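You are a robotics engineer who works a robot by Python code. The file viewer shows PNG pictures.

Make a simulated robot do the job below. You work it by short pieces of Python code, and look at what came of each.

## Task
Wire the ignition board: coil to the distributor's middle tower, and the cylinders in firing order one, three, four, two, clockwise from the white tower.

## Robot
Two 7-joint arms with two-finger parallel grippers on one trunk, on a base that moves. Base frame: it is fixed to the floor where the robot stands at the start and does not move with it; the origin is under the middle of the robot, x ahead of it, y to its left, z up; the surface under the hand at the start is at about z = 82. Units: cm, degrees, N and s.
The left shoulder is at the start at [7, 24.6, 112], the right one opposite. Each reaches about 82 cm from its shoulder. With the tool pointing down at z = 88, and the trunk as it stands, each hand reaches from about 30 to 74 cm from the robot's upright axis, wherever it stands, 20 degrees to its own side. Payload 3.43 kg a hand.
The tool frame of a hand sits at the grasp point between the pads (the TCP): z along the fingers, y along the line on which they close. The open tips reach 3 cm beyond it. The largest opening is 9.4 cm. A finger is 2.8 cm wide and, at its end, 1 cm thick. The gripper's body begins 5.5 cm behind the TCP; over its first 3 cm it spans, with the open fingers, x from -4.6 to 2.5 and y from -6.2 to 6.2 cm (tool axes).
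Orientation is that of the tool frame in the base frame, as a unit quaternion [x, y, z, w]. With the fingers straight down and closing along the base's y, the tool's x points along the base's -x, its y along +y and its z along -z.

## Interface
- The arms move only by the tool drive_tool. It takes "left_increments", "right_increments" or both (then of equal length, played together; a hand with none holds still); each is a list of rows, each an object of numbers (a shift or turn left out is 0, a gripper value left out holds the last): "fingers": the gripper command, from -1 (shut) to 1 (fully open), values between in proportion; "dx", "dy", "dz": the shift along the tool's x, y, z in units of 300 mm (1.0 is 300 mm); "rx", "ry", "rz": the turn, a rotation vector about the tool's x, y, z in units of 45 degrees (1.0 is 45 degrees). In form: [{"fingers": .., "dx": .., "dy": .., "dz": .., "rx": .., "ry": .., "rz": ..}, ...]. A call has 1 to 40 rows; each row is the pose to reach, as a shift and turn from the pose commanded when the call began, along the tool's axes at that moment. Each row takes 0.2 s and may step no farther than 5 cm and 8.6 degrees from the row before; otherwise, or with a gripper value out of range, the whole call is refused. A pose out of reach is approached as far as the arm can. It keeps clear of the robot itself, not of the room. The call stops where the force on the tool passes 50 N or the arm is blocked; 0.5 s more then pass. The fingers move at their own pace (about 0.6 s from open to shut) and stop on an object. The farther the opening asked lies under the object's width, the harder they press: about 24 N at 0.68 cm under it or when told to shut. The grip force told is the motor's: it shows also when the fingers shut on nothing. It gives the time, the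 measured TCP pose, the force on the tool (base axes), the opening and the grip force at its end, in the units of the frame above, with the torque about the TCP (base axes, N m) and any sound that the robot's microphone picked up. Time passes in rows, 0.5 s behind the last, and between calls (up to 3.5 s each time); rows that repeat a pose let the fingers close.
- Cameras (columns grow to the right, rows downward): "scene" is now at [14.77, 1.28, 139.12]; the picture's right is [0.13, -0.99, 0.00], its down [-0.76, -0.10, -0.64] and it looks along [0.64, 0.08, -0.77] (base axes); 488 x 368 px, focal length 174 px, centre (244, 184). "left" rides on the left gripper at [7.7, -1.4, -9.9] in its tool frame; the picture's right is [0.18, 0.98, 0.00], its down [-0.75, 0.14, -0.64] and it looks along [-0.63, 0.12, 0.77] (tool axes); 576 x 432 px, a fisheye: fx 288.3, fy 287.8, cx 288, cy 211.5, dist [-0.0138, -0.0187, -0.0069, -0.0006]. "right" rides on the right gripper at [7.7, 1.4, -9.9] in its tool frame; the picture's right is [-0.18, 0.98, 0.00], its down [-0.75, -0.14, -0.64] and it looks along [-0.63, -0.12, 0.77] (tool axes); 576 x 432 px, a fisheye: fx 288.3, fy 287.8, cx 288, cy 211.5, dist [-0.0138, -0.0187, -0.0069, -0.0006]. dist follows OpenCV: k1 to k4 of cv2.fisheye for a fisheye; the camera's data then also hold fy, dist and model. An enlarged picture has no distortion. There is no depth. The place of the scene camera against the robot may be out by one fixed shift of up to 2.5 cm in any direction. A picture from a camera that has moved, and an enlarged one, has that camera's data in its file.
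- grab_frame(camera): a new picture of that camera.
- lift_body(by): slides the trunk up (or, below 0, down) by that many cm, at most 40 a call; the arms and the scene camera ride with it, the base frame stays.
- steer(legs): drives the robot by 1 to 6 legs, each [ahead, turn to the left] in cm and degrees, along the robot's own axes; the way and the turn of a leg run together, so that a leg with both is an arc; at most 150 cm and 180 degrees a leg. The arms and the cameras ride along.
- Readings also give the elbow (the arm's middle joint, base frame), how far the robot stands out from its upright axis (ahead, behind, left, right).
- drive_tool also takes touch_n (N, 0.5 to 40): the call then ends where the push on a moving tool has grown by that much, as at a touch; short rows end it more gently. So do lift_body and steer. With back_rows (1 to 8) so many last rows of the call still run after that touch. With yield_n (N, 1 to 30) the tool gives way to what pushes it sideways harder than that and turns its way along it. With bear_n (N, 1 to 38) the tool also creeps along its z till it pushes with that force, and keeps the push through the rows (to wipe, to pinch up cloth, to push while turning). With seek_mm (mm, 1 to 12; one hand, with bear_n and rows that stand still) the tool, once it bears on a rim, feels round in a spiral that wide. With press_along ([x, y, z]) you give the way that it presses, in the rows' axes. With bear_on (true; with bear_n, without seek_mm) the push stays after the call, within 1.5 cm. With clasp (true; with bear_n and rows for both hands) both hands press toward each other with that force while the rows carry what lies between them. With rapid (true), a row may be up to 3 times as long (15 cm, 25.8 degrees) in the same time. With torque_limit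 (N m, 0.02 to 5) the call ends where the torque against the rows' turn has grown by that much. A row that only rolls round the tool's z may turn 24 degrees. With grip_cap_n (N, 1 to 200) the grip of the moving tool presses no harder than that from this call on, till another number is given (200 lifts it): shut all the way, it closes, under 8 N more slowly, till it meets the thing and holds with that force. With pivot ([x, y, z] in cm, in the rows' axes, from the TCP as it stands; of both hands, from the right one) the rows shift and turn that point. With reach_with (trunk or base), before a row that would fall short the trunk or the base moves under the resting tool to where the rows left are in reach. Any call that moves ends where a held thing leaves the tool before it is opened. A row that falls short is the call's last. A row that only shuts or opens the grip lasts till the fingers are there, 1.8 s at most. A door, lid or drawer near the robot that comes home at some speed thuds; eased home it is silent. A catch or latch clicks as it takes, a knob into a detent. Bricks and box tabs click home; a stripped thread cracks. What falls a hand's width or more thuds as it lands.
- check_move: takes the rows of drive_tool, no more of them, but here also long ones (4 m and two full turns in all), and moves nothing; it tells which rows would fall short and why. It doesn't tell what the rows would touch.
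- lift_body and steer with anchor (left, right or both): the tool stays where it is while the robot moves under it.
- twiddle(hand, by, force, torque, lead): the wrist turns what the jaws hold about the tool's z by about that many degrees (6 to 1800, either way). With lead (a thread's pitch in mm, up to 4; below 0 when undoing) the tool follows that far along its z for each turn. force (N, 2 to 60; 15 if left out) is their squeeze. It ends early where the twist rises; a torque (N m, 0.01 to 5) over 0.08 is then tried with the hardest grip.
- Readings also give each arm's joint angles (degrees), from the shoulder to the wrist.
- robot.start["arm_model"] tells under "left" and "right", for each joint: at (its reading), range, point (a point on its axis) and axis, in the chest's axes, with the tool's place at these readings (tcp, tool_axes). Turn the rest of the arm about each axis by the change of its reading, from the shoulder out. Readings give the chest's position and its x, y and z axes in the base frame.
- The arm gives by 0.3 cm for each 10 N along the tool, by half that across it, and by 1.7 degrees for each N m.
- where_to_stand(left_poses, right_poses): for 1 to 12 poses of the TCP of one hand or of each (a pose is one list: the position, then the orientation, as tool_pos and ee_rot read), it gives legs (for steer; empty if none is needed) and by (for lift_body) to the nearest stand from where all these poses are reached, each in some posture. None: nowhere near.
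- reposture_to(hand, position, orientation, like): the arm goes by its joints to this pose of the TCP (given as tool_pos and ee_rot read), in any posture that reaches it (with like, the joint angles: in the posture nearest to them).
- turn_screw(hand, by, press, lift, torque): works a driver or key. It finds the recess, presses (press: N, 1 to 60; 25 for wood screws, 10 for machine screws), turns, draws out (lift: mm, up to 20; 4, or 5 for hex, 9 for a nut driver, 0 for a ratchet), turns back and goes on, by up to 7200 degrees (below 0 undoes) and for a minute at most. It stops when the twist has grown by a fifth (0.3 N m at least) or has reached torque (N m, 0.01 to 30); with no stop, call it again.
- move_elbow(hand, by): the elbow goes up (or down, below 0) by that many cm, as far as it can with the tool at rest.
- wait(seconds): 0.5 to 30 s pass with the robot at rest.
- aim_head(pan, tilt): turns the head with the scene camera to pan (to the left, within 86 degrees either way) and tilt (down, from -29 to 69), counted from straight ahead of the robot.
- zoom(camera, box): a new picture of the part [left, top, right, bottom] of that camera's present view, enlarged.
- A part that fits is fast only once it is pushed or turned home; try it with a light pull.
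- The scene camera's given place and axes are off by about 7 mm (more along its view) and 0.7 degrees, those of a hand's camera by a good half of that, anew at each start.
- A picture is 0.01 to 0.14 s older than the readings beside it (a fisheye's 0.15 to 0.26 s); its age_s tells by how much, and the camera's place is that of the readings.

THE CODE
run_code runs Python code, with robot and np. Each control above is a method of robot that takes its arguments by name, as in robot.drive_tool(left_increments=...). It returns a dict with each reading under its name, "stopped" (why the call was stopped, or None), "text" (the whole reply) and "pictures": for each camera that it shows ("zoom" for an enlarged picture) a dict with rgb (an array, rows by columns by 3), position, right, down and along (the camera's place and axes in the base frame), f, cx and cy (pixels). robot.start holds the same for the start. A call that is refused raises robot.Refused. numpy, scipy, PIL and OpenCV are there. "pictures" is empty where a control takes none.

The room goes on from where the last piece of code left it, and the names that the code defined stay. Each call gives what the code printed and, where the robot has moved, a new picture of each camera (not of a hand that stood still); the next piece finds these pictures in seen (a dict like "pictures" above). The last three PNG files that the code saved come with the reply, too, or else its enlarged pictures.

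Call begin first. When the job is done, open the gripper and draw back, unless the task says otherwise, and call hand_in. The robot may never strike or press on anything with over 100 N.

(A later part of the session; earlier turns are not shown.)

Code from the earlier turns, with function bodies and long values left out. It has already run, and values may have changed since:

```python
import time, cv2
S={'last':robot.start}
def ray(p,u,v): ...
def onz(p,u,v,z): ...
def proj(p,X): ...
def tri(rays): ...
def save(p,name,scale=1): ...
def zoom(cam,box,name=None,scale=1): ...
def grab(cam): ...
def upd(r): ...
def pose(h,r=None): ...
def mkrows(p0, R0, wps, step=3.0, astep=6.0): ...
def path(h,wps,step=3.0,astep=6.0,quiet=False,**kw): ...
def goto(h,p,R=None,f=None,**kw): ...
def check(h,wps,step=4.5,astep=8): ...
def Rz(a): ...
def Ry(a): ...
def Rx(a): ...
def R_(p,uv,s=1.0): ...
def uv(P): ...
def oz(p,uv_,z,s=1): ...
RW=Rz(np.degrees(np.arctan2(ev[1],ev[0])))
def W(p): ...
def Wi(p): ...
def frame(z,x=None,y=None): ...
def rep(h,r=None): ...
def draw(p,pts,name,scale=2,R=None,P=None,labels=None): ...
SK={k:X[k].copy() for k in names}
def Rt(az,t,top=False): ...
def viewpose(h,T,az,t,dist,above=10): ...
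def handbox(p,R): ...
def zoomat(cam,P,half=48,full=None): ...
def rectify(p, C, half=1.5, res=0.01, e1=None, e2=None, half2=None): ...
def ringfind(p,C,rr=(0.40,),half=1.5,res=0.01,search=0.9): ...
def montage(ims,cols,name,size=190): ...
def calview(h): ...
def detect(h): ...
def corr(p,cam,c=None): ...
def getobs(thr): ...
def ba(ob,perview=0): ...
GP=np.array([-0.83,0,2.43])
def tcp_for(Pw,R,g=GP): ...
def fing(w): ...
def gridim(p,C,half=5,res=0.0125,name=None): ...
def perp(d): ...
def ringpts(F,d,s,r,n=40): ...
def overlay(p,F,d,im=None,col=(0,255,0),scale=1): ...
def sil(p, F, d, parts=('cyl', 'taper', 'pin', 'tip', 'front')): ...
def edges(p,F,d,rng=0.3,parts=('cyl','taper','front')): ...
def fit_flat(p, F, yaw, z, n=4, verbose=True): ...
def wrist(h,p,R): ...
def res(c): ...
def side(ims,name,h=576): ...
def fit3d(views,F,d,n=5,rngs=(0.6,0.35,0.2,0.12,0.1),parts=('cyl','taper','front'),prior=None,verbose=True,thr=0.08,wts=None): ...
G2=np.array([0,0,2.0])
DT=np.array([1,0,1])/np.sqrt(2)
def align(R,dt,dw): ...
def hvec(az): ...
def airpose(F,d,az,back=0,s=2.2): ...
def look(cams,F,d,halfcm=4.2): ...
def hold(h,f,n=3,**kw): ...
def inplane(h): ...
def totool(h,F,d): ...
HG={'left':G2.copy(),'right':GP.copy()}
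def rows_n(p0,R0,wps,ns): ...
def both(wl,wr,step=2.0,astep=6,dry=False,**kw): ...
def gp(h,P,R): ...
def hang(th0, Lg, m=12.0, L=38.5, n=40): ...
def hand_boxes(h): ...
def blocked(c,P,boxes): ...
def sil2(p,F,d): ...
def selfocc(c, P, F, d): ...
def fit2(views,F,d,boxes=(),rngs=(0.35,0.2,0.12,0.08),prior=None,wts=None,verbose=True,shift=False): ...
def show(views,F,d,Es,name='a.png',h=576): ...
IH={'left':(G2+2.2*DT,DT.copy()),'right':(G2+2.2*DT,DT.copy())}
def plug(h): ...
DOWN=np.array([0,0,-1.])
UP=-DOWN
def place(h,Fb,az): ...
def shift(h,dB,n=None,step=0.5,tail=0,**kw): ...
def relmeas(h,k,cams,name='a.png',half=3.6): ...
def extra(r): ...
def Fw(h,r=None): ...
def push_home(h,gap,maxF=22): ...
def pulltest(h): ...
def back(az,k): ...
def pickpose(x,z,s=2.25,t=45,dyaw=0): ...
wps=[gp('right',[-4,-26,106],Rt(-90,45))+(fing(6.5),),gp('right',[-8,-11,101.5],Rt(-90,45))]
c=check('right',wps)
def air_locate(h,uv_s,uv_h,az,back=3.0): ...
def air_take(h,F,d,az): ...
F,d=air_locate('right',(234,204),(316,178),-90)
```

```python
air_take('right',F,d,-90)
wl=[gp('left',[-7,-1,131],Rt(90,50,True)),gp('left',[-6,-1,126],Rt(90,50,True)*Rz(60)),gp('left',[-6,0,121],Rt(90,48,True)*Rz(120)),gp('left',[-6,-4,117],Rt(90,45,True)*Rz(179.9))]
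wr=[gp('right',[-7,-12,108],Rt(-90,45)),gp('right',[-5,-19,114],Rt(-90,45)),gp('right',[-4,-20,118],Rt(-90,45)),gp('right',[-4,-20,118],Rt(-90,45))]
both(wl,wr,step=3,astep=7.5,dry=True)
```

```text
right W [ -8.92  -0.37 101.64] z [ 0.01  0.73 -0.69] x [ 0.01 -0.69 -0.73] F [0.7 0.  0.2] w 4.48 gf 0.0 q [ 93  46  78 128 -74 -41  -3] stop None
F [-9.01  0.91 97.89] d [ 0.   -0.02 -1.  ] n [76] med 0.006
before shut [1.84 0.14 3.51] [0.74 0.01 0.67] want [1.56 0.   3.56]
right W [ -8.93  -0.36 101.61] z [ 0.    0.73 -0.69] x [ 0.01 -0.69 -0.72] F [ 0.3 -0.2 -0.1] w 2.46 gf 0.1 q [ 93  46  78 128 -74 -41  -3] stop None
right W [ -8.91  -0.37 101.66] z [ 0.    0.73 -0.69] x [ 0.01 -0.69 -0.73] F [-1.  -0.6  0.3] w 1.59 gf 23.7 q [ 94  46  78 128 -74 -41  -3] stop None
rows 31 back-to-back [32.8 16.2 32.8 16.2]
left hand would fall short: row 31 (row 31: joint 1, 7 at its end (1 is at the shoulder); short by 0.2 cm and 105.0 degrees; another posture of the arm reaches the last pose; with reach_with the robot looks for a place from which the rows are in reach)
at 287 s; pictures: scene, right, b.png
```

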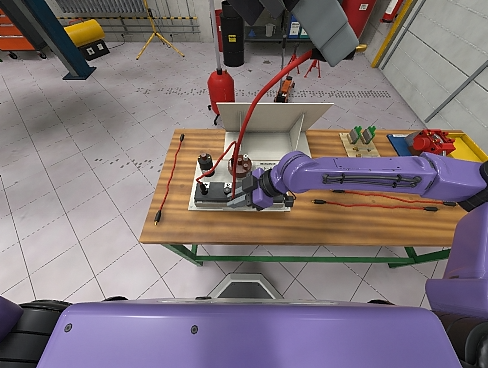

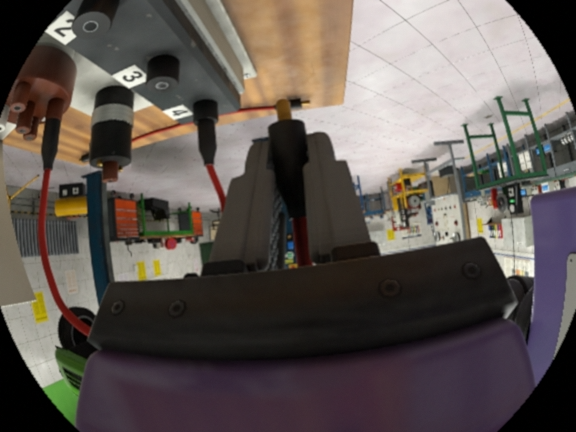

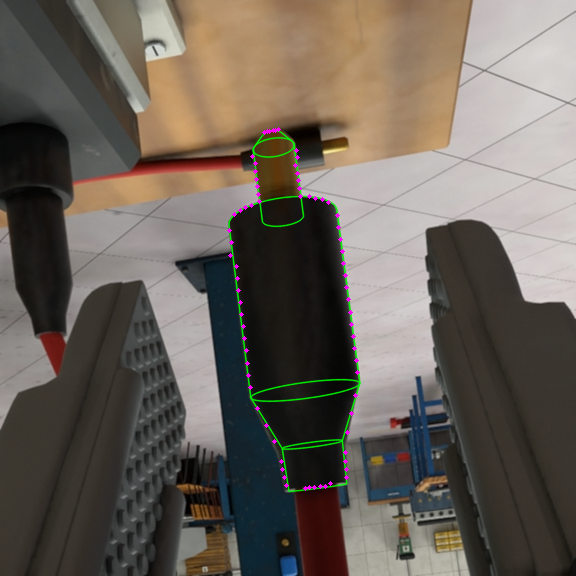

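```python
def both2(wl,wr,step=1.5,astep=5,**kw):
    L0,R0=pose('left'),pose('right'); ns=[];pl,pr=L0,R0
    for a,b in zip(wl,wr):
        n=max(np.linalg.norm(a[0]-pl[0])/step,np.linalg.norm(b[0]-pr[0])/step,np.degrees((pl[1].inv()*a[1]).magnitude())/astep,np.degrees((pr[1].inv()*b[1]).magnitude())/astep)
        ns.append(max(1,int(np.ceil(n)))); pl,pr=a,b
    rl,PL=rows_n(*L0,wl,ns); rr,PR=rows_n(*R0,wr,ns)
    t=robot.check_move(left_increments=rl,right_increments=rr)['text']
    if 'every row' not in t: raise RuntimeError(t)
    return both(wl,wr,step,astep,**kw)
def path2(h,wps,step=2.0,astep=6,**kw):
    p0,R0=pose(h); rows=mkrows(p0,R0,wps,step,astep)
    t=robot.check_move(**{h+'_increments':rows})['text']
    if 'every row' not in t: raise RuntimeError(t)
    return path(h,wps,step,astep,**kw)
both2(wl[:2],wr[:2])
zoom('scene',[130,30,400,230],'a.png',2);
both2(wl[2:],wr[2:])
zoom('scene',[130,30,400,230],'b.png',2);
```

```text
rows 23 back-to-back [34.2 22.2 34.2 22.2]
left W [ -6.7    0.68 128.03] z [-0.   -0.76 -0.64] x [-0.87 -0.32  0.38] F [ 0.8  0.9 -0.7] w 1.69 gf 24.1 q [146  51  65 116  -5 -62  96] stop None
right W [ -5.02 -20.61 115.33] z [ 0.01  0.71 -0.71] x [ 0.   -0.71 -0.71] F [ 0.6 -0.1 -0.9] w 1.59 gf 24.2 q [104  78  92 123 -24 -81 -24] stop None
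rows 24 back-to-back [22.3 16.2 22.3 16.2]
left W [ -5.99  -1.68 118.09] z [ 0.   -0.7  -0.71] x [-0.    0.71 -0.7 ] F [ 0.6 -0.  -0.8] w 1.7 gf 23.8 q [116  51  84 122 -35 -60  -8] stop None
right W [ -4.07 -21.31 119.65] z [-0.    0.71 -0.71] x [-0.01 -0.71 -0.71] F [ 0.9 -0.6  0. ] w 1.59 gf 23.8 q [108  75  93 117 -18 -88 -20] stop None
at 298 s; pictures: scene, right, left, a.png, b.png
```

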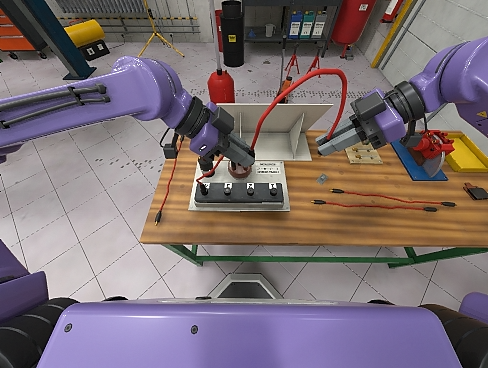

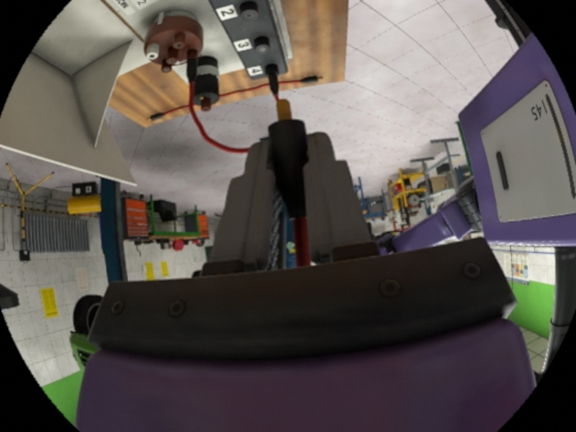

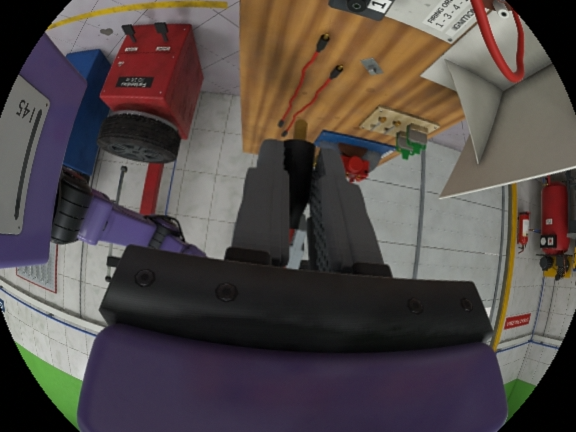

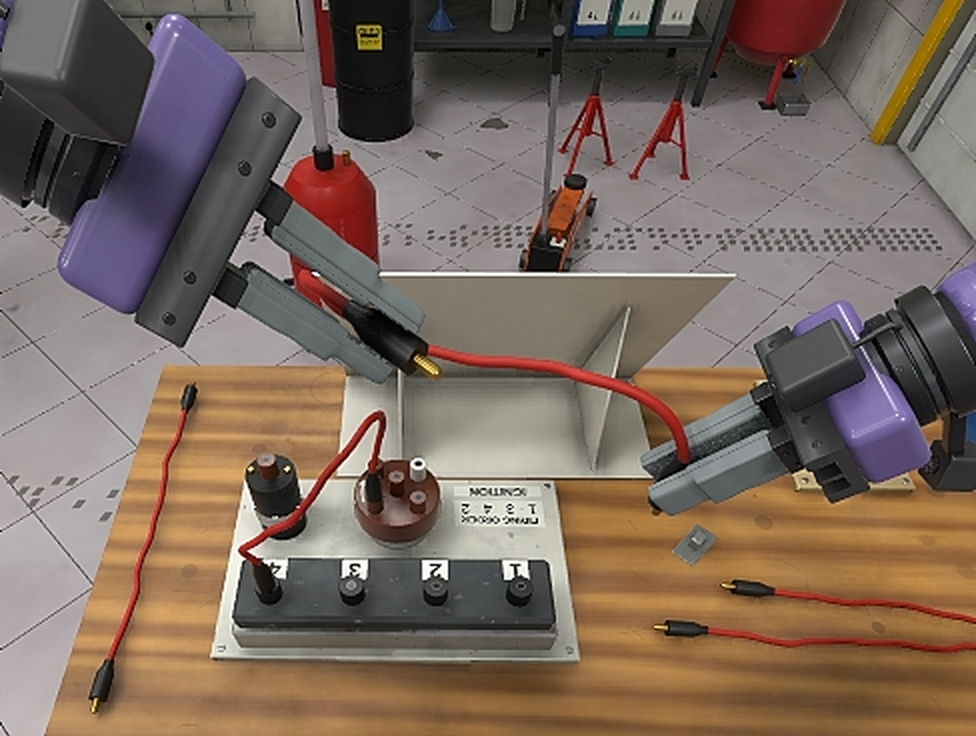

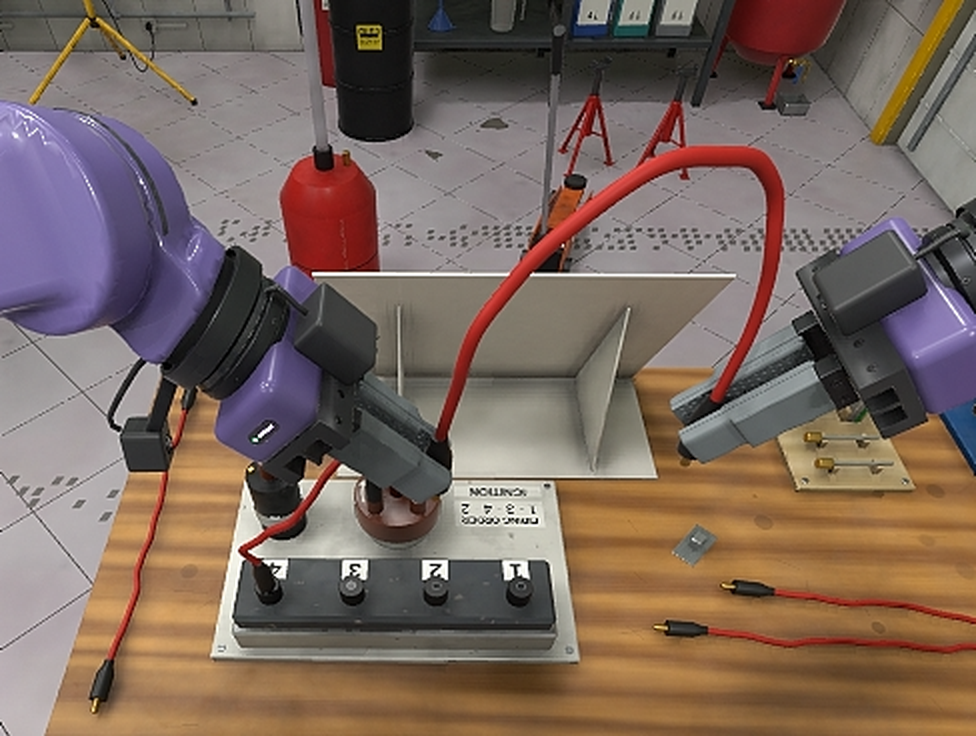

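```python
fs=corr(seen['scene'],'scene')
print(*(lambda X,e:(Wi(X),e))(*tri([ray(fs,216.5,104),ray(corr(seen['right'],'right'),136,185)])))
print(*(lambda X,e:(Wi(X),e))(*tri([ray(fs,333.5,104),ray(corr(seen['left'],'left'),439,198)])))
wl=[gp('left',[-4,-7,111],Rt(45,45)),gp('left',[-1,-7,104],Rt(0,45))]
wr=[gp('right',[7,-17,112],Rt(-88,45)),gp('right',[13,-10,104],Rt(-85,45))]
both2(wl,wr)
upd(robot.wait(seconds=0.5))
zoom('scene',[170,70,370,220],'a.png',2);
```

```text
[ 26.31   7.94 108.33] [0.1281575839641559, 0.1281575839641447]
[ 25.51 -33.95 108.8 ] [0.11296392051413733, 0.11296392051415123]
rows 18 back-to-back [15.5 13.9 15.5 14.3]
left W [ -3.34  -6.94 105.08] z [ 0.71 -0.   -0.71] x [-0.71 -0.   -0.71] F [ 0.1 -0.4 -0.3] w 1.69 gf 24.3 q [137   0  60 122 -84 -75 145] stop None
right W [ 12.94 -11.45 105.22] z [ 0.06  0.7  -0.71] x [-0.06 -0.7  -0.71] F [-0.  -0.1 -0.4] w 1.59 gf 23.9 q [ 91  42  87  84 -35 -68 -36] stop None
at 306 s; pictures: scene, right, left, a.png
```

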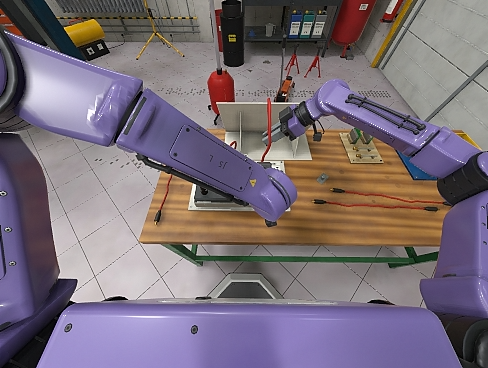

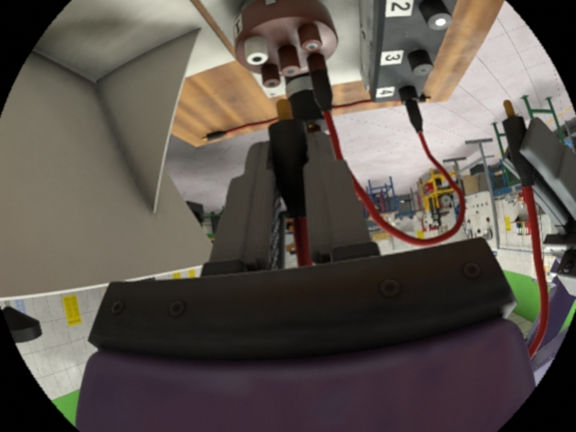

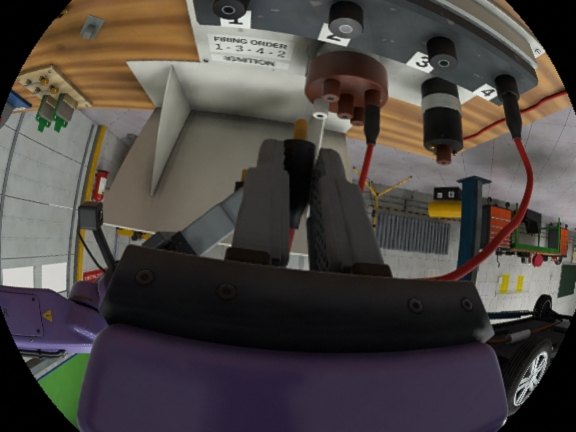

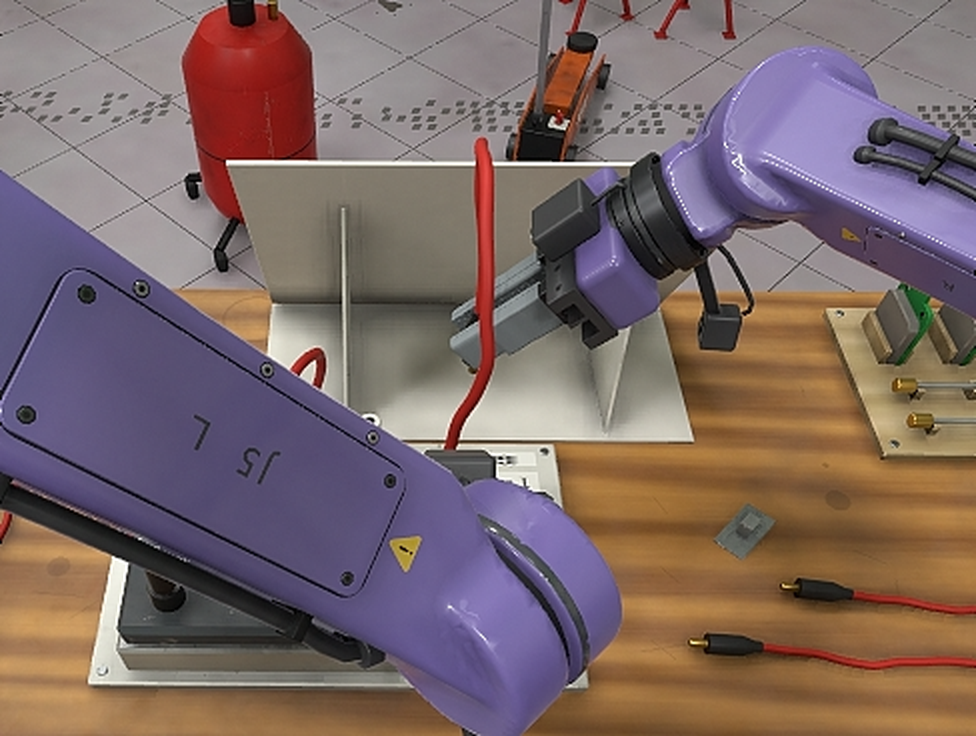

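```python
IH['right']=(np.array([1.7,0.15,3.45]),np.array([0.72,0,0.694]))
wl=[gp('left',[0,-8.5,101],Rt(0,45)),gp('left',[0,-8.5,100],Rt(0,45))]
wr=[place('right',SK['fl']+UP*5+RW.apply([0,-5,0]),-87),place('right',SK['fl']+UP*4,-87)]
both2(wl,wr,step=1.0)
goto('right',*place('right',SK['fl']+UP*2.4,-87),step=0.8)
dxy,F,d=relmeas('right','fl',['right','left'])
```

```text
rows 16 back-to-back [14.4 14.4 19.5 19.5]
left W [ -2.38  -8.58 101.15] z [ 0.71 -0.   -0.71] x [-0.71 -0.   -0.71] F [-0.6  0.  -0.7] w 1.69 gf 24.1 q [132  -5  57 116 -89 -74 148] stop None
right W [16.14  0.91 99.2 ] z [ 0.04  0.72 -0.7 ] x [-0.04 -0.7  -0.72] F [ 0.5  0.3 -1.9] w 1.59 gf 24.8 q [ 86  18  85  63 -37 -61 -42] stop None
right W [16.14  0.66 97.5 ] z [ 0.03  0.72 -0.69] x [-0.03 -0.69 -0.72] F [ 0.7 -0.1 -0.3] w 1.59 gf 24.4 q [ 84  18  85  61 -36 -60 -44] stop None
F [16.11  2.33 93.6 ] d [-0.03 -0.1  -0.99] n [46, 31] med 0.017
ring [(array([15.8 ,  1.93, 91.47]), 8245), (array([16.33,  1.95, 91.47]), 11352)] tri [15.78  1.71 91.64] [0.04 0.04] map [16.03  2.04 91.47]
tip [16.06  2.2  92.21] lat [-0.22  0.34] shift(W) [-0.28 -0.47  0.  ] gap 0.57 tool (array([1.66, 0.1 , 3.9 ]), array([0.78, 0.03, 0.62]))
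at 311 s; pictures: scene, right, left, a.png
```

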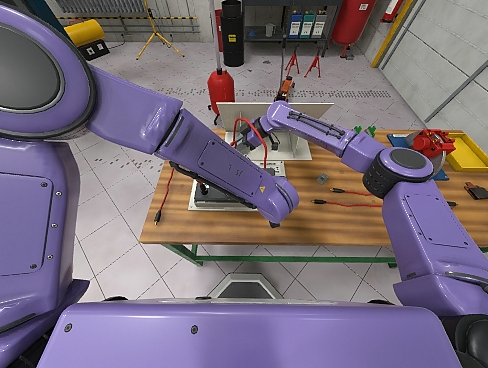

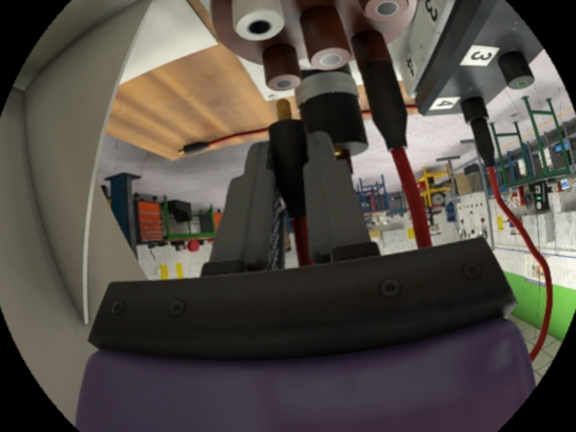

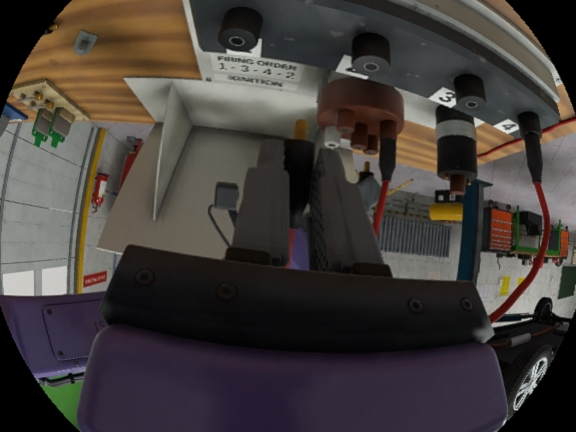

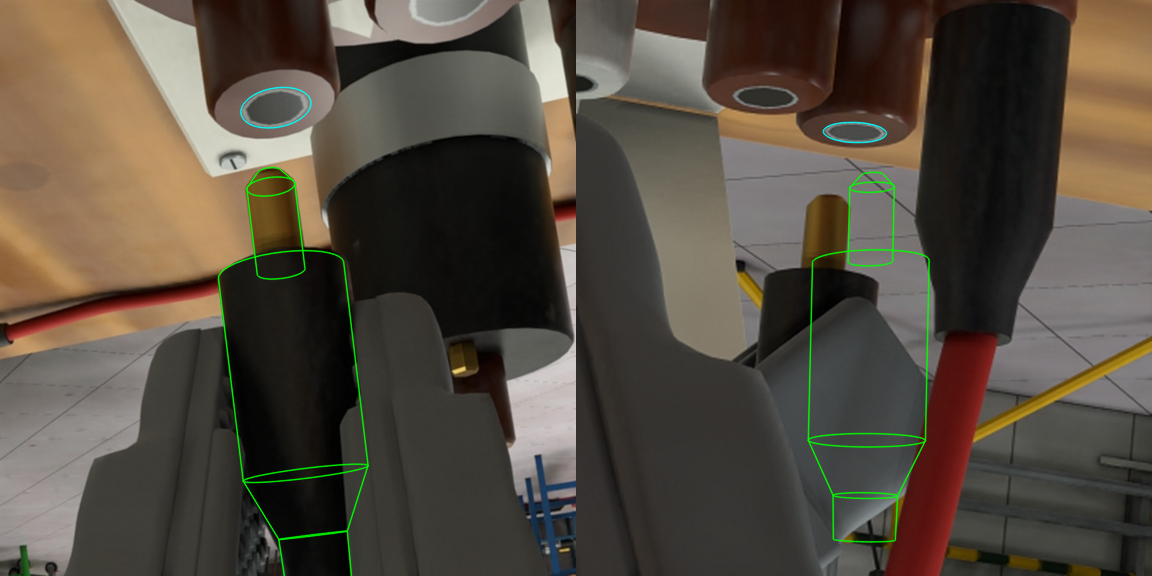

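```python
def coarse(v,F,d,rng=0.9):
    # best image-plane shift of the pin and front outline; returns the shifted 3D point
    g=np.sqrt(cv2.GaussianBlur(v['rgb'].astype(np.float32),(0,0),1.5)+4)
    gx=np.stack([cv2.Sobel(g[...,k],cv2.CV_32F,1,0) for k in range(3)],-1); gy=np.stack([cv2.Sobel(g[...,k],cv2.CV_32F,0,1) for k in range(3)],-1)
    rgb=cv2.GaussianBlur(v['rgb'].astype(np.float32),(0,0),2)+3
    gold=np.clip((rgb[...,1]-rgb[...,2])/rgb[...,0]*2.5,0,1)*(rgb[...,1]/rgb[...,0]>0.5)
    pts=[(P,n) for P,n in sil2(v,F,d) if (P-F)@d>-0.5 and not selfocc(v['position'],P,F,d)]
    q=proj(v,np.array([P for P,n in pts])); qn=proj(v,np.array([P+0.05*n for P,n in pts]))-q; qn/=np.linalg.norm(qn,axis=1)[:,None]
    qi=proj(v,np.array([F+d*s for s in np.linspace(0.6,1.2,5)]))
    c=v['position']; D=(F-c)@v['along']; m=int(rng*v['f']/D); Hh,Ww=gold.shape; best=(-1,0,0)
    du,dv=np.meshgrid(np.arange(-m,m+1,2),np.arange(-m,m+1,2)); sc=np.zeros(du.shape)
    for (u_,v_),(nx,ny) in zip(q,qn):
        uu=np.clip(np.round(u_+du).astype(int),0,Ww-1); vv=np.clip(np.round(v_+dv).astype(int),0,Hh-1)
        sc+=np.minimum(np.linalg.norm(gx[vv,uu]*nx+gy[vv,uu]*ny,axis=-1),2.5)/len(q)/2.5
    for u_,v_ in qi:
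        uu=np.clip(np.round(u_+du).astype(int),0,Ww-1); vv=np.clip(np.round(v_+dv).astype(int),0,Hh-1); sc+=0.5*gold[vv,uu]/len(qi)
    i=np.unravel_index(np.argmax(sc),sc.shape); q0=proj(v,F)[0]
    return ray(v,q0[0]+du[i],q0[1]+dv[i]),sc[i]
def fit_held(h,vs,bx):
    F,d=plug(h); cs=[coarse(v,F,d) for v in vs]
    F1,e=tri([c[0] for c in cs]); print('coarse',RW.inv().apply(F1-F),np.round(e,2),[round(c[1],2) for c in cs])
    y=pose(h)[1].apply([0,1,0]); d0=d.copy()
    return fit2(vs,F1,d,bx,rngs=(0.15,0.12,0.08),prior=lambda Fx,dx:[(dx@y)*1.0]+list((dx-d0)*0.3))
def relmeas(h,k,cams,name='a.png',half=3.6):
    bx=hand_boxes('left')+hand_boxes('right')
    F,d=plug(h); vs=look(cams,F+DOWN*1.0,d,half)
    rays=[];Ps=[]
    for v in vs:
        P,s,im=ringfind(v,SK[k],rr=(0.41,0.49),search=0.8); Ps.append((P,s))
        c=v['position']; rays.append((c,(P-c)/np.linalg.norm(P-c)))
    F,d,Es=fit_held(h,vs,bx)
    tip=F+1.4*d; A=[];b=[]
    for (c,e),(P,s) in zip(rays,Ps):
        n=np.cross(e,UP); n/=np.linalg.norm(n); A.append(n[:2]); b.append((P-tip)@n)
    Sx,err=tri(rays); dxy=np.linalg.lstsq(np.vstack([A,np.eye(2)*0.02]),np.r_[b,0,0],rcond=None)[0]
    S['gap']=tip[2]-Sx[2]
    print('ring',[(Wi(P),int(s)) for P,s in Ps],'tri',Wi(Sx),np.round(err,2),'map',Wi(SK[k]))
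    print('tip',Wi(tip),'lat',np.round(b,2),'shift(W)',RW.inv().apply([*dxy,0]),'gap',round(S['gap'],2),'tool',totool(h,F,d))
    ims=[]
    for v,E,(P,s) in zip(vs,Es,Ps):
        im=overlay(v,F,d)
        q=proj(v,ringpts(P,UP,0,0.49)); cv2.polylines(im,[np.round(q*16).astype(np.int32)],True,(0,255,255),1,cv2.LINE_AA,4)
        ims.append(im)
    side(ims,name)
    return np.array([*dxy,0]),F,d
dxy,F,d=relmeas('right','fl',['right','left'])
```

```text
coarse [-0.04 -0.51  0.16] [0.06 0.06] [np.float64(1.5), np.float64(1.5)]
F [15.97  1.51 94.  ] d [ 0.   -0.01 -1.  ] n [49, 30] med 0.01
ring [(array([15.8 ,  1.93, 91.47]), 7978), (array([16.33,  1.95, 91.47]), 11190)] tri [15.78  1.71 91.64] [0.04 0.04] map [16.03  2.04 91.47]
tip [15.98  1.5  92.6 ] lat [-0.22 -0.29] shift(W) [-0.2   0.23  0.  ] gap 0.96 tool (array([1.94, 0.2 , 3.03]), array([ 0.73, -0.  ,  0.68]))
at 311 s; pictures: a.png
```

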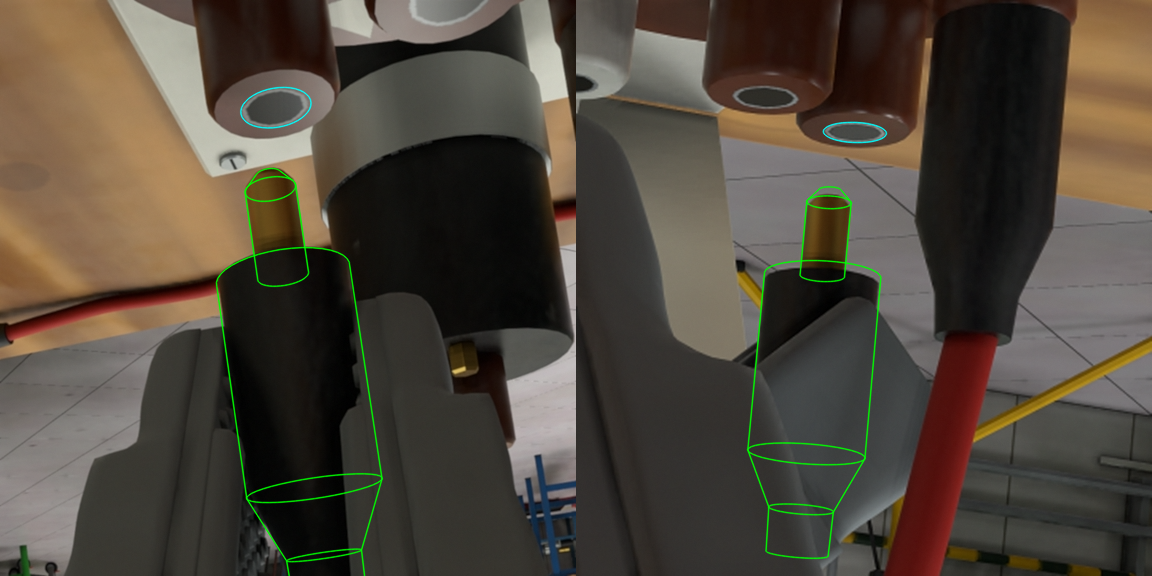

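```python
IH['right']=totool('right',F,d)
shift('right',dxy+DOWN*0.6,n=2,tail=1)
dxy,F,d=relmeas('right','fl',['right','left'])
if np.linalg.norm(dxy)<0.14:
    gap=S['gap']; shift('right',dxy*0.8,n=1)
    ok=push_home('right',gap); print(ok)
    vs=look(['right','left'],SK['fl']+DOWN*0.7,DOWN,3.0); side([v['rgb'] for v in vs],'b.png')
```

```text
right W [15.93  0.8  96.99] z [ 0.03  0.72 -0.69] x [-0.03 -0.69 -0.72] F [-1.1  0.5  0.4] w 1.59 gf 24.2 q [ 83  18  85  62 -37 -59 -45] stop None
coarse [-0.09  0.02  0.16] [0.03 0.03] [np.float64(1.49), np.float64(1.48)]
F [15.7   1.69 93.66] d [ 0.   -0.01 -1.  ] n [46, 36] med 0.015
ring [(array([15.75,  2.1 , 91.47]), 7621), (array([16.31,  1.95, 91.47]), 10437)] tri [15.7   1.7  91.69] [0. 0.] map [16.03  2.04 91.47]
tip [15.7   1.67 92.26] lat [-0.01 -0.03] shift(W) [-0.    0.03  0.  ] gap 0.57 tool (array([1.79, 0.27, 2.93]), array([ 0.73, -0.  ,  0.68]))
right W [15.89  0.96 96.77] z [ 0.03  0.72 -0.69] x [-0.03 -0.69 -0.72] F [-0.3  0.8 -0.4] w 1.59 gf 23.3 q [ 83  18  85  61 -37 -59 -45] stop None
right W [15.83  0.88 96.23] z [ 0.04  0.72 -0.7 ] x [-0.03 -0.69 -0.72] F [ 1.3 -1.9 -0.7] w 1.59 gf 23.9 q [ 83  18  84  62 -37 -58 -45] stop stopped in row 9 (right hand): the force on the tool changed by as much as was asked; the commanded pose now lies on the row's line, as far along as the tool got
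   in -0.03 ["stopped in row 9 (right hand): the force on the tool changed by as much as was asked; the commanded pose now lies on the row's line, as far along as the tool got"]
ON THE RIM?
False
at 314 s; pictures: scene, right, a.png, b.png
```

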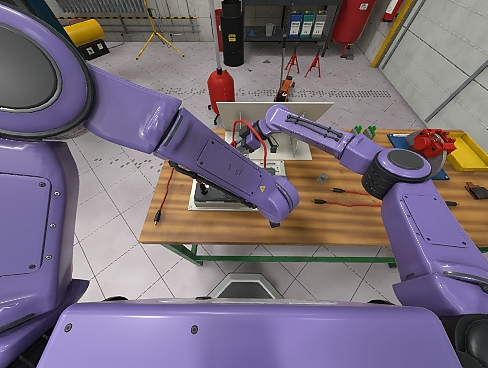

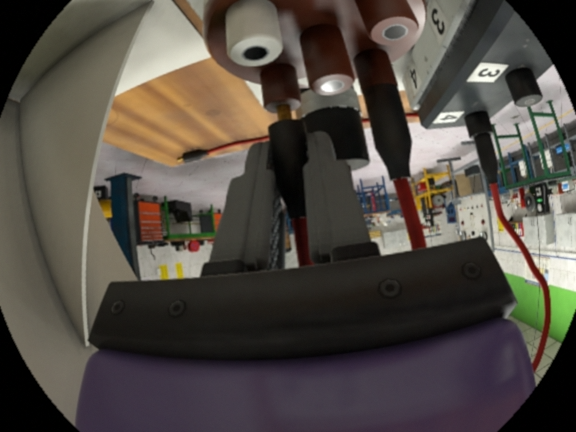

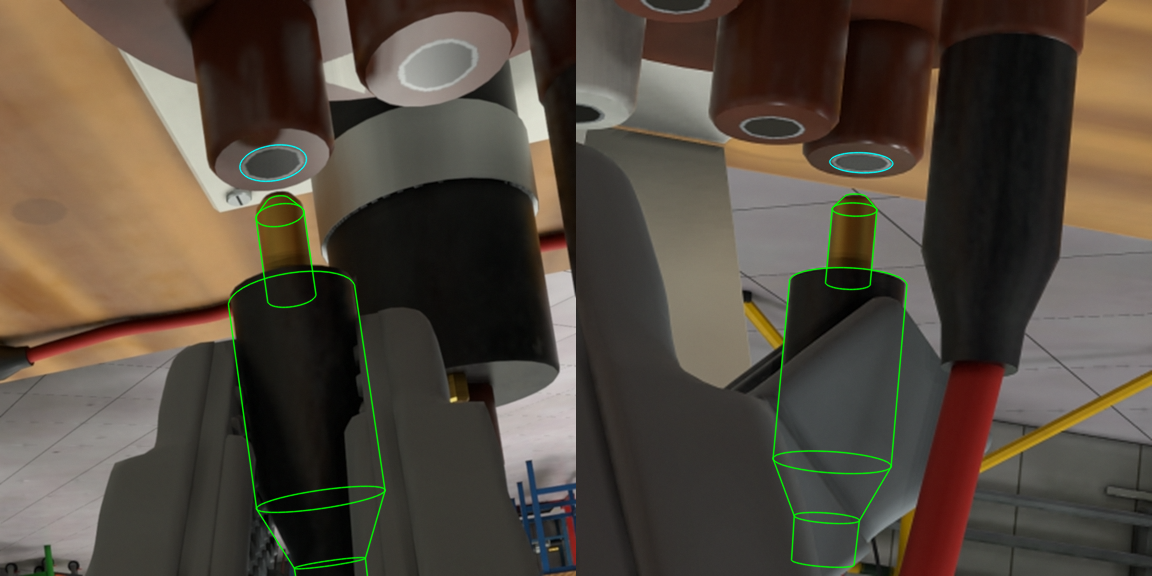

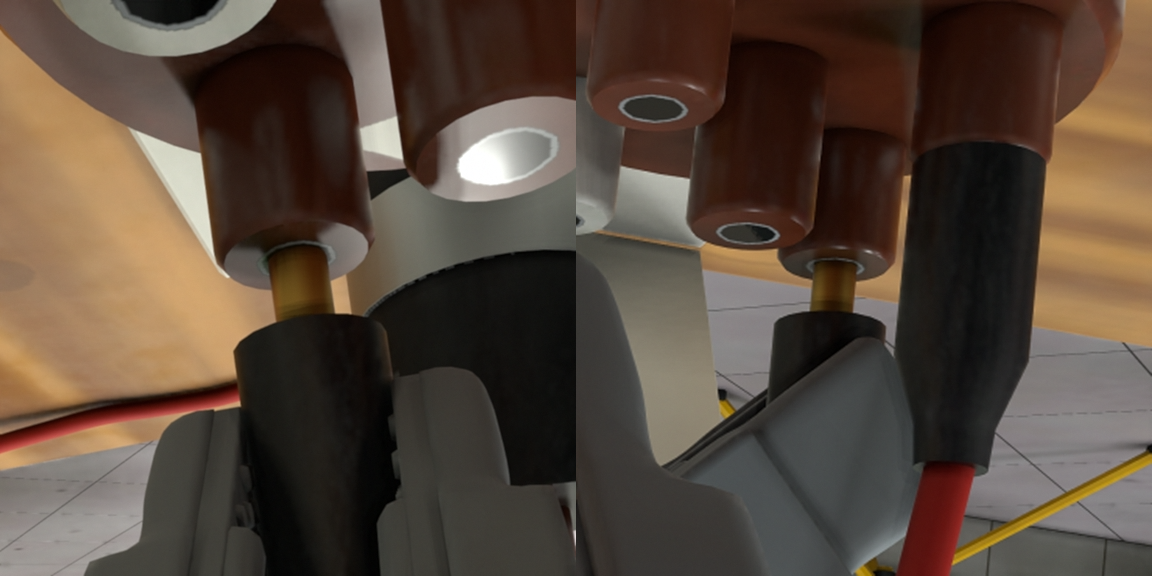

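```python
def push_more(h,n=12,maxF=22):
    z0=pose(h)[0][2]; snap=False
    for i in range(n):
        r=shift(h,DOWN*0.22,n=2,tail=2); e=extra(r); print('   went',round(z0-pose(h)[0][2],2),e)
        snap|=any('snap' in l or 'click' in l for l in e); f=Fw(h)
        if f[2]>maxF or np.hypot(f[0],f[1])>9 or (snap and f[2]>14): break
    return snap
print(push_more('right'))
vs=look(['right','left'],SK['fl']+DOWN*0.7,DOWN,3.0); side([v['rgb'] for v in vs],'b.png')
```

```text
right W [15.84  0.85 96.12] z [ 0.04  0.72 -0.69] x [-0.03 -0.69 -0.72] F [ 2.2 -2.   3. ] w 1.59 gf 24.1 q [ 83  18  84  62 -37 -58 -46] stop None
   went 0.11 []
right W [15.86  0.97 95.93] z [ 0.04  0.72 -0.69] x [-0.03 -0.69 -0.72] F [ 2.1 -2.   4.2] w 1.59 gf 24.1 q [ 83  18  84  62 -37 -58 -46] stop None
   went 0.3 []
right W [16.02  0.88 95.63] z [ 0.04  0.72 -0.69] x [-0.03 -0.69 -0.72] F [ 2.8 -1.2  4.9] w 1.59 gf 24.1 q [ 82  18  84  61 -37 -58 -46] stop None
   went 0.6 []
right W [15.89  0.8  95.55] z [ 0.04  0.72 -0.69] x [-0.03 -0.69 -0.72] F [ 3.6 -1.8  6.7] w 1.59 gf 23.9 q [ 82  18  84  61 -37 -58 -46] stop None
   went 0.68 []
right W [15.95  0.71 95.51] z [ 0.04  0.72 -0.69] x [-0.03 -0.69 -0.72] F [ 2.2 -2.6  7.9] w 1.59 gf 24.0 q [ 82  18  84  61 -37 -58 -46] stop None
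   went 0.72 []
right W [15.93  0.76 95.46] z [ 0.04  0.72 -0.69] x [-0.03 -0.69 -0.73] F [ 2.8 -2.5 10.2] w 1.59 gf 23.9 q [ 82  18  84  61 -37 -57 -47] stop None
   went 0.77 []
right W [15.93  0.85 95.47] z [ 0.04  0.73 -0.69] x [-0.03 -0.69 -0.73] F [ 3.  -1.9 13.2] w 1.59 gf 24.4 q [ 82  18  84  61 -37 -57 -47] stop None
   went 0.76 []
right W [15.93  0.87 95.17] z [ 0.04  0.72 -0.69] x [-0.03 -0.69 -0.73] F [ 3.3 -2.1  9.7] w 1.59 gf 24.1 q [ 82  18  84  61 -37 -57 -47] stop None
   went 1.06 ['heard: snap']
right W [15.93  0.86 95.17] z [ 0.04  0.73 -0.69] x [-0.03 -0.69 -0.73] F [ 2.9 -3.  12.6] w 1.59 gf 23.7 q [ 82  17  84  61 -37 -57 -48] stop None
   went 1.06 []
right W [15.92  0.85 95.16] z [ 0.04  0.73 -0.68] x [-0.03 -0.68 -0.73] F [ 3.2 -3.2 18.8] w 1.59 gf 24.0 q [ 81  17  84  60 -37 -57 -48] stop None
   went 1.07 []
True
at 323 s; pictures: scene, right, b.png
```

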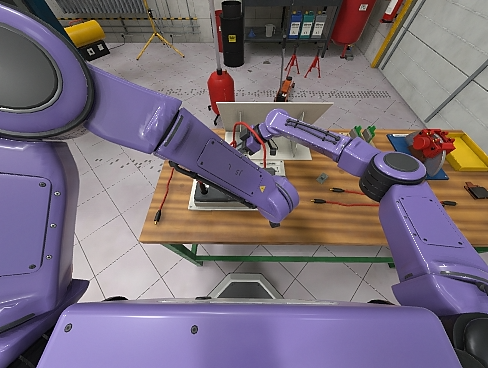

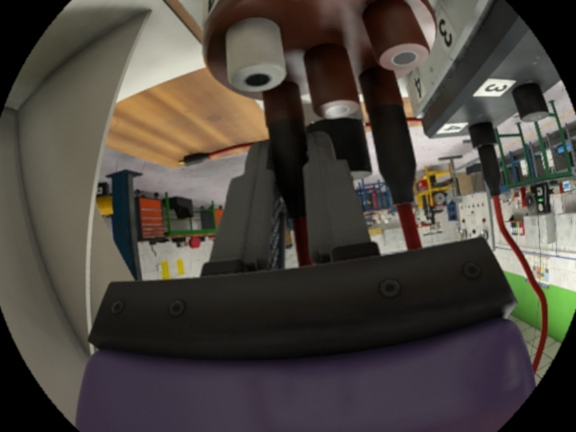

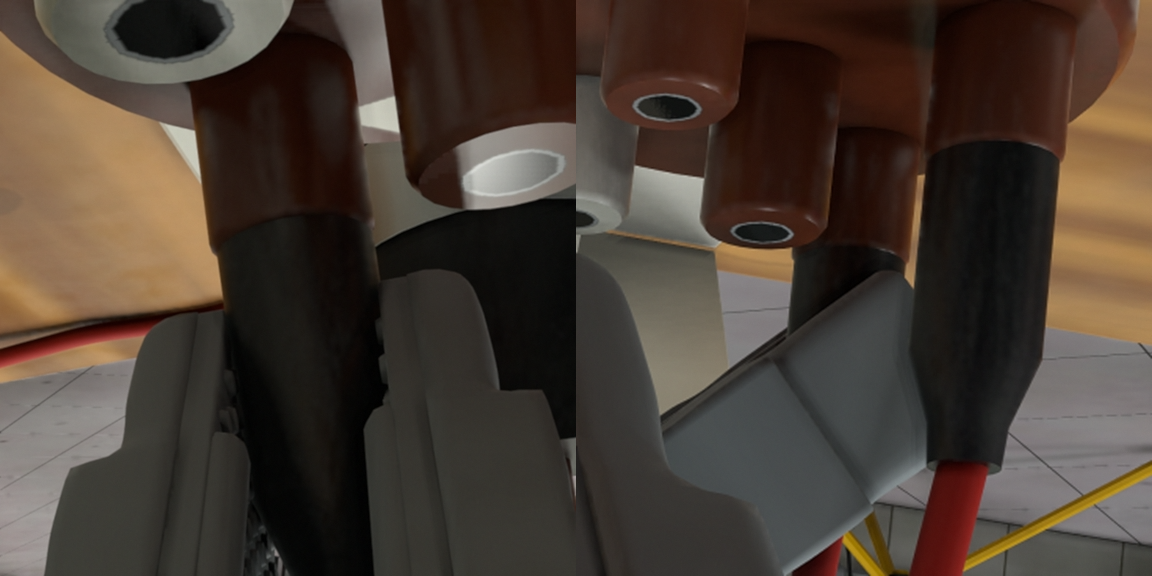

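```python
def pulltest(h):
    z0=pose(h)[0][2]
    for i in range(7):
        fz=Fw(h)[2]
        if fz<-1.8: break
        r=shift(h,UP*min(0.45,max(0.07,(fz+1.5)*0.03)),n=3,tail=2)
        if extra(r): print(extra(r))
    fz=Fw(h)[2]; print('   pull',fz.round(1),'rose',round(pose(h)[0][2]-z0,2))
    r=shift(h,DOWN*(0.3-fz*0.035),n=3,tail=2); r=shift(h,UP*0.25,n=2,tail=1)
pulltest('right')
hold('right',fing(2.8),3)
shift('right',hvec(-87)*4+UP*1.0,step=0.8)
path2('right',[gp('right',[14,-12,100],Rt(-87,45)),gp('right',[4,-19,99],Rt(-90,45))+(fing(8),)],step=1.5)
goto('left',*place('left',SK['c2']+UP*4.5,0),step=1)
goto('left',*place('left',SK['c2']+UP*2.4,0),step=0.8)
dxy,F,d=relmeas('left','c2',['left','right'])
```

```text
right W [15.93  0.86 95.16] z [ 0.04  0.73 -0.68] x [-0.03 -0.68 -0.73] F [ 2.7 -1.6 11.3] w 1.59 gf 24.4 q [ 82  17  84  61 -37 -57 -48] stop None
right W [15.94  0.88 95.17] z [ 0.04  0.72 -0.69] x [-0.03 -0.69 -0.73] F [3.7 0.7 4.5] w 1.59 gf 23.6 q [ 82  18  84  61 -37 -57 -47] stop None
right W [15.95  0.89 95.17] z [ 0.04  0.72 -0.69] x [-0.03 -0.69 -0.72] F [ 2.7 -0.3  1.3] w 1.59 gf 24.1 q [ 82  17  84  61 -37 -57 -47] stop None
right W [15.95  0.9  95.17] z [ 0.04  0.72 -0.69] x [-0.03 -0.69 -0.72] F [ 2.5 -0.4  0.8] w 1.59 gf 24.0 q [ 82  18  84  61 -37 -57 -47] stop None
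right W [15.95  0.9  95.17] z [ 0.04  0.72 -0.69] x [-0.03 -0.69 -0.72] F [ 3.2 -0.  -2. ] w 1.59 gf 24.5 q [ 82  18  84  61 -37 -57 -47] stop None
   pull -2.0 rose 0.01
right W [15.94  0.89 95.17] z [ 0.04  0.72 -0.69] x [-0.03 -0.69 -0.72] F [ 3.3 -1.2  5.3] w 1.59 gf 24.1 q [ 82  17  84  61 -37 -57 -47] stop None
right W [15.94  0.9  95.17] z [ 0.04  0.72 -0.69] x [-0.03 -0.69 -0.72] F [ 2.8 -1.9  1.3] w 1.59 gf 24.2 q [ 82  17  83  61 -37 -57 -47] stop None
right W [15.97  0.87 95.15] z [ 0.04  0.72 -0.69] x [-0.03 -0.69 -0.72] F [-0.5  0.7  0. ] w 2.8 gf 0.0 q [ 82  17  84  61 -36 -57 -47] stop None
right W [15.66 -2.98 96.1 ] z [ 0.04  0.72 -0.69] x [-0.03 -0.69 -0.72] F [-0.8 -0.2 -0.3] w 2.8 gf 0.2 q [ 84  24  83  66 -35 -59 -48] stop None
right W [  4.22 -20.52 100.36] z [-0.    0.71 -0.71] x [-0.   -0.71 -0.71] F [ 0.5 -0.3  0.7] w 8.01 gf 0.0 q [ 91  64  81 103 -32 -68 -48] stop None
left W [-2.39 -4.61 99.61] z [ 0.7  -0.   -0.71] x [-0.71  0.   -0.7 ] F [-0.2  0.2 -0.4] w 1.69 gf 23.9 q [133  -1  53 123 -95 -72 151] stop None
left W [-2.29 -4.49 97.38] z [ 0.71  0.   -0.7 ] x [-0.7  -0.   -0.71] F [-0.7  0.2  0. ] w 1.69 gf 23.8 q [130  -3  51 122 -98 -72 155] stop None
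coarse [-0.19  0.1  -0.09] [0.01 0.01] [np.float64(1.43), np.float64(1.5)]
F [-0.19 -4.4  93.96] d [-0.   -0.01 -1.  ] n [33, 50] med 0.008
ring [(array([-0.18, -4.55, 91.61]), 14338), (array([-0.14, -4.65, 91.61]), 6664)] tri [-0.15 -4.55 91.58] [0.01 0.01] map [-0.08 -4.54 91.61]
tip [-0.19 -4.41 92.56] lat [0.14 0.02] shift(W) [ 0.03 -0.14  0.  ] gap 0.97 tool (array([0.95, 0.09, 3.91]), array([ 0.71, -0.  ,  0.7 ]))
at 341 s; pictures: scene, right, left, a.png
```

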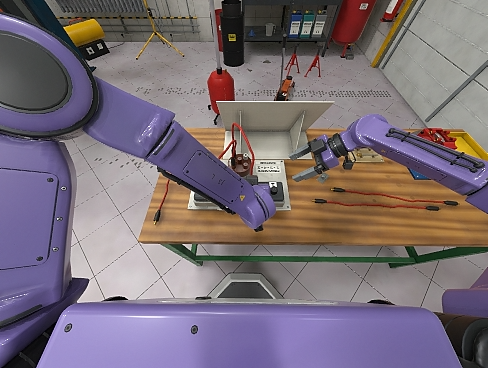

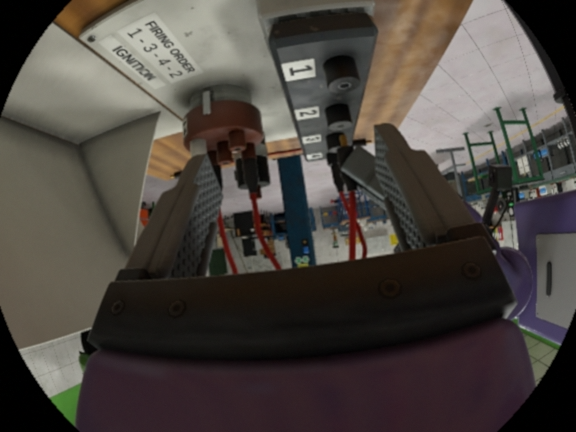

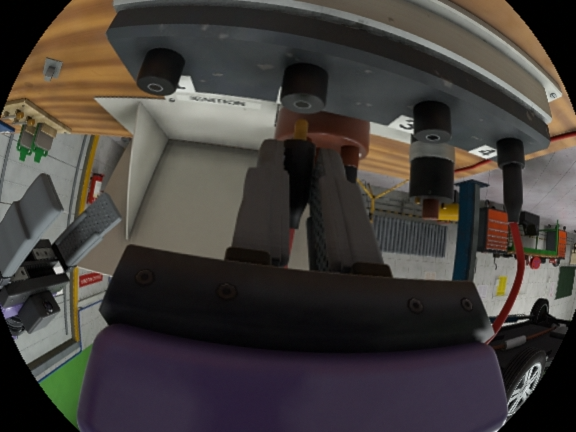

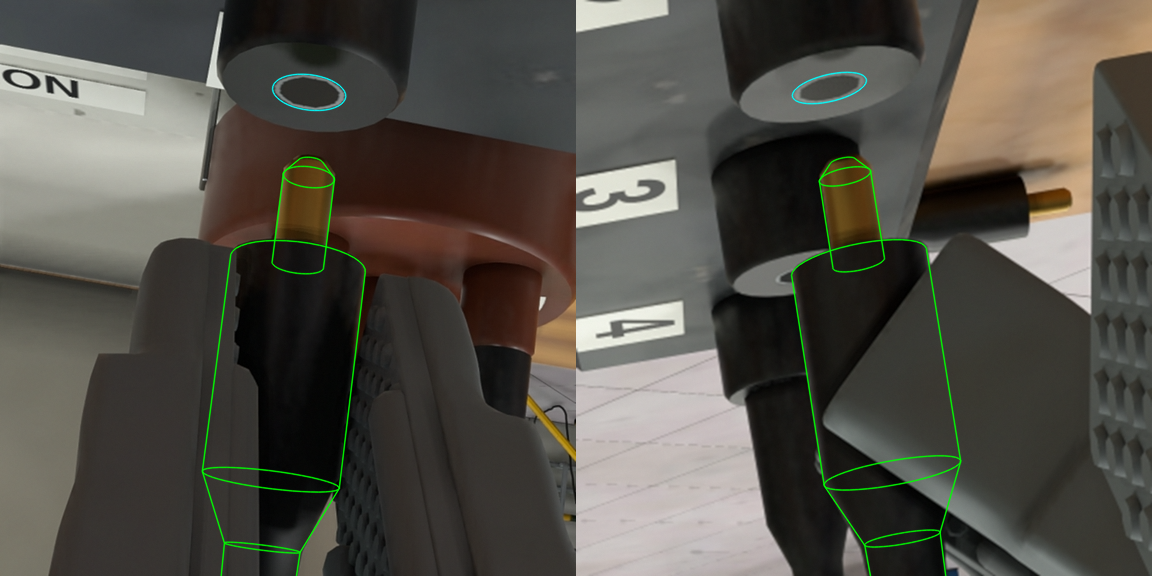

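```python
def finish(h,k,cams,dxy,F,d):
    IH[h]=totool(h,F,d)
    shift(h,dxy+DOWN*max(0,S['gap']-0.4),n=2,tail=1)
    for it in range(3):
        dxy,F,d=relmeas(h,k,cams)
        if np.linalg.norm(dxy)<0.09: break
        assert np.linalg.norm(dxy)<0.4
        shift(h,dxy*0.9,n=1,tail=1)
    else: print('not centred'); return False
    gap=S['gap']; z0=pose(h)[0][2]
    r=shift(h,dxy*0.7+DOWN*(gap+0.35),step=0.12,touch_n=7,tail=1); print('   in',round(z0-pose(h)[0][2]-gap,2),extra(r))
    ok=push_more(h); print('snap',ok)
    vs=look(cams,SK[k]+DOWN*0.7,DOWN,3.0); side([v['rgb'] for v in vs],'b.png')
    return ok
ok=finish('left','c2',['left','right'],dxy,F,d)
```

```text
left W [-2.25 -4.63 96.79] z [ 0.71  0.   -0.7 ] x [-0.7  -0.   -0.71] F [ 0.5 -0.  -1.3] w 1.69 gf 24.3 q [129  -4  50 122 -98 -72 155] stop None
coarse [-0.08 -0.12  0.01] [0.04 0.04] [np.float64(1.41), np.float64(1.43)]
F [-0.17 -4.61 93.41] d [-0.01  0.   -1.  ] n [38, 48] med 0.011
ring [(array([-0.41, -4.62, 91.61]), 11679), (array([-0.15, -4.63, 91.61]), 5785)] tri [-0.18 -4.58 91.55] [0.04 0.04] map [-0.08 -4.54 91.61]
tip [-0.18 -4.61 92.01] lat [-0.02  0.03] shift(W) [0.02 0.02 0.  ] gap 0.47 tool (array([0.94, 0.01, 3.85]), array([0.72, 0.  , 0.7 ]))
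left W [-2.08 -4.69 96.02] z [ 0.71  0.   -0.7 ] x [-0.7  -0.   -0.71] F [ 0.5 -0.2  0.6] w 1.69 gf 24.2 q [ 128   -5   50  121 -100  -72  157] stop None
   in 0.3 []
left W [-2.23 -4.56 95.86] z [ 0.71  0.   -0.7 ] x [-0.7  -0.   -0.71] F [1.6 0.9 3.6] w 1.69 gf 23.8 q [ 128   -5   49  121 -100  -73  157] stop None
   went 0.16 []
left W [-2.25 -4.58 95.75] z [ 0.71  0.   -0.7 ] x [-0.7  -0.   -0.71] F [ 1.6 -1.4  1.5] w 1.69 gf 24.0 q [ 128   -5   49  121 -100  -72  158] stop None
   went 0.27 []
left W [-2.35 -4.54 95.35] z [ 0.72  0.   -0.7 ] x [-0.7  -0.   -0.72] F [ 1.8 -0.2  5.6] w 1.69 gf 23.8 q [ 128   -6   49  121 -101  -73  158] stop None
   went 0.67 []
left W [-2.27 -4.52 95.39] z [ 0.72  0.   -0.7 ] x [-0.7  -0.   -0.72] F [ 2.3 -0.4  9. ] w 1.69 gf 23.8 q [ 127   -6   49  121 -101  -73  158] stop None
   went 0.63 []
left W [-2.25 -4.59 95.33] z [ 0.72 -0.   -0.69] x [-0.69 -0.   -0.72] F [ 0.7 -0.1 12.2] w 1.69 gf 23.7 q [ 127   -6   48  121 -101  -73  159] stop None
   went 0.69 []
left W [-2.32 -4.61 94.99] z [ 0.72  0.   -0.69] x [-0.69 -0.   -0.72] F [0.6 0.5 9.8] w 1.69 gf 24.2 q [ 127   -6   48  121 -102  -73  159] stop None
   went 1.03 []
left W [-2.31 -4.53 94.92] z [ 0.72  0.   -0.69] x [-0.69 -0.   -0.72] F [ 2.3  1.8 12.8] w 1.69 gf 23.7 q [ 127   -6   48  120 -102  -73  159] stop None
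   went 1.1 ['heard: snap']
left W [-2.33 -4.53 94.91] z [ 0.73 -0.   -0.69] x [-0.69 -0.   -0.73] F [ 2.2  0.8 18.3] w 1.69 gf 23.8 q [ 127   -7   48  121 -102  -73  160] stop None
   went 1.11 []
snap True
at 352 s; pictures: scene, left, a.png, b.png
```

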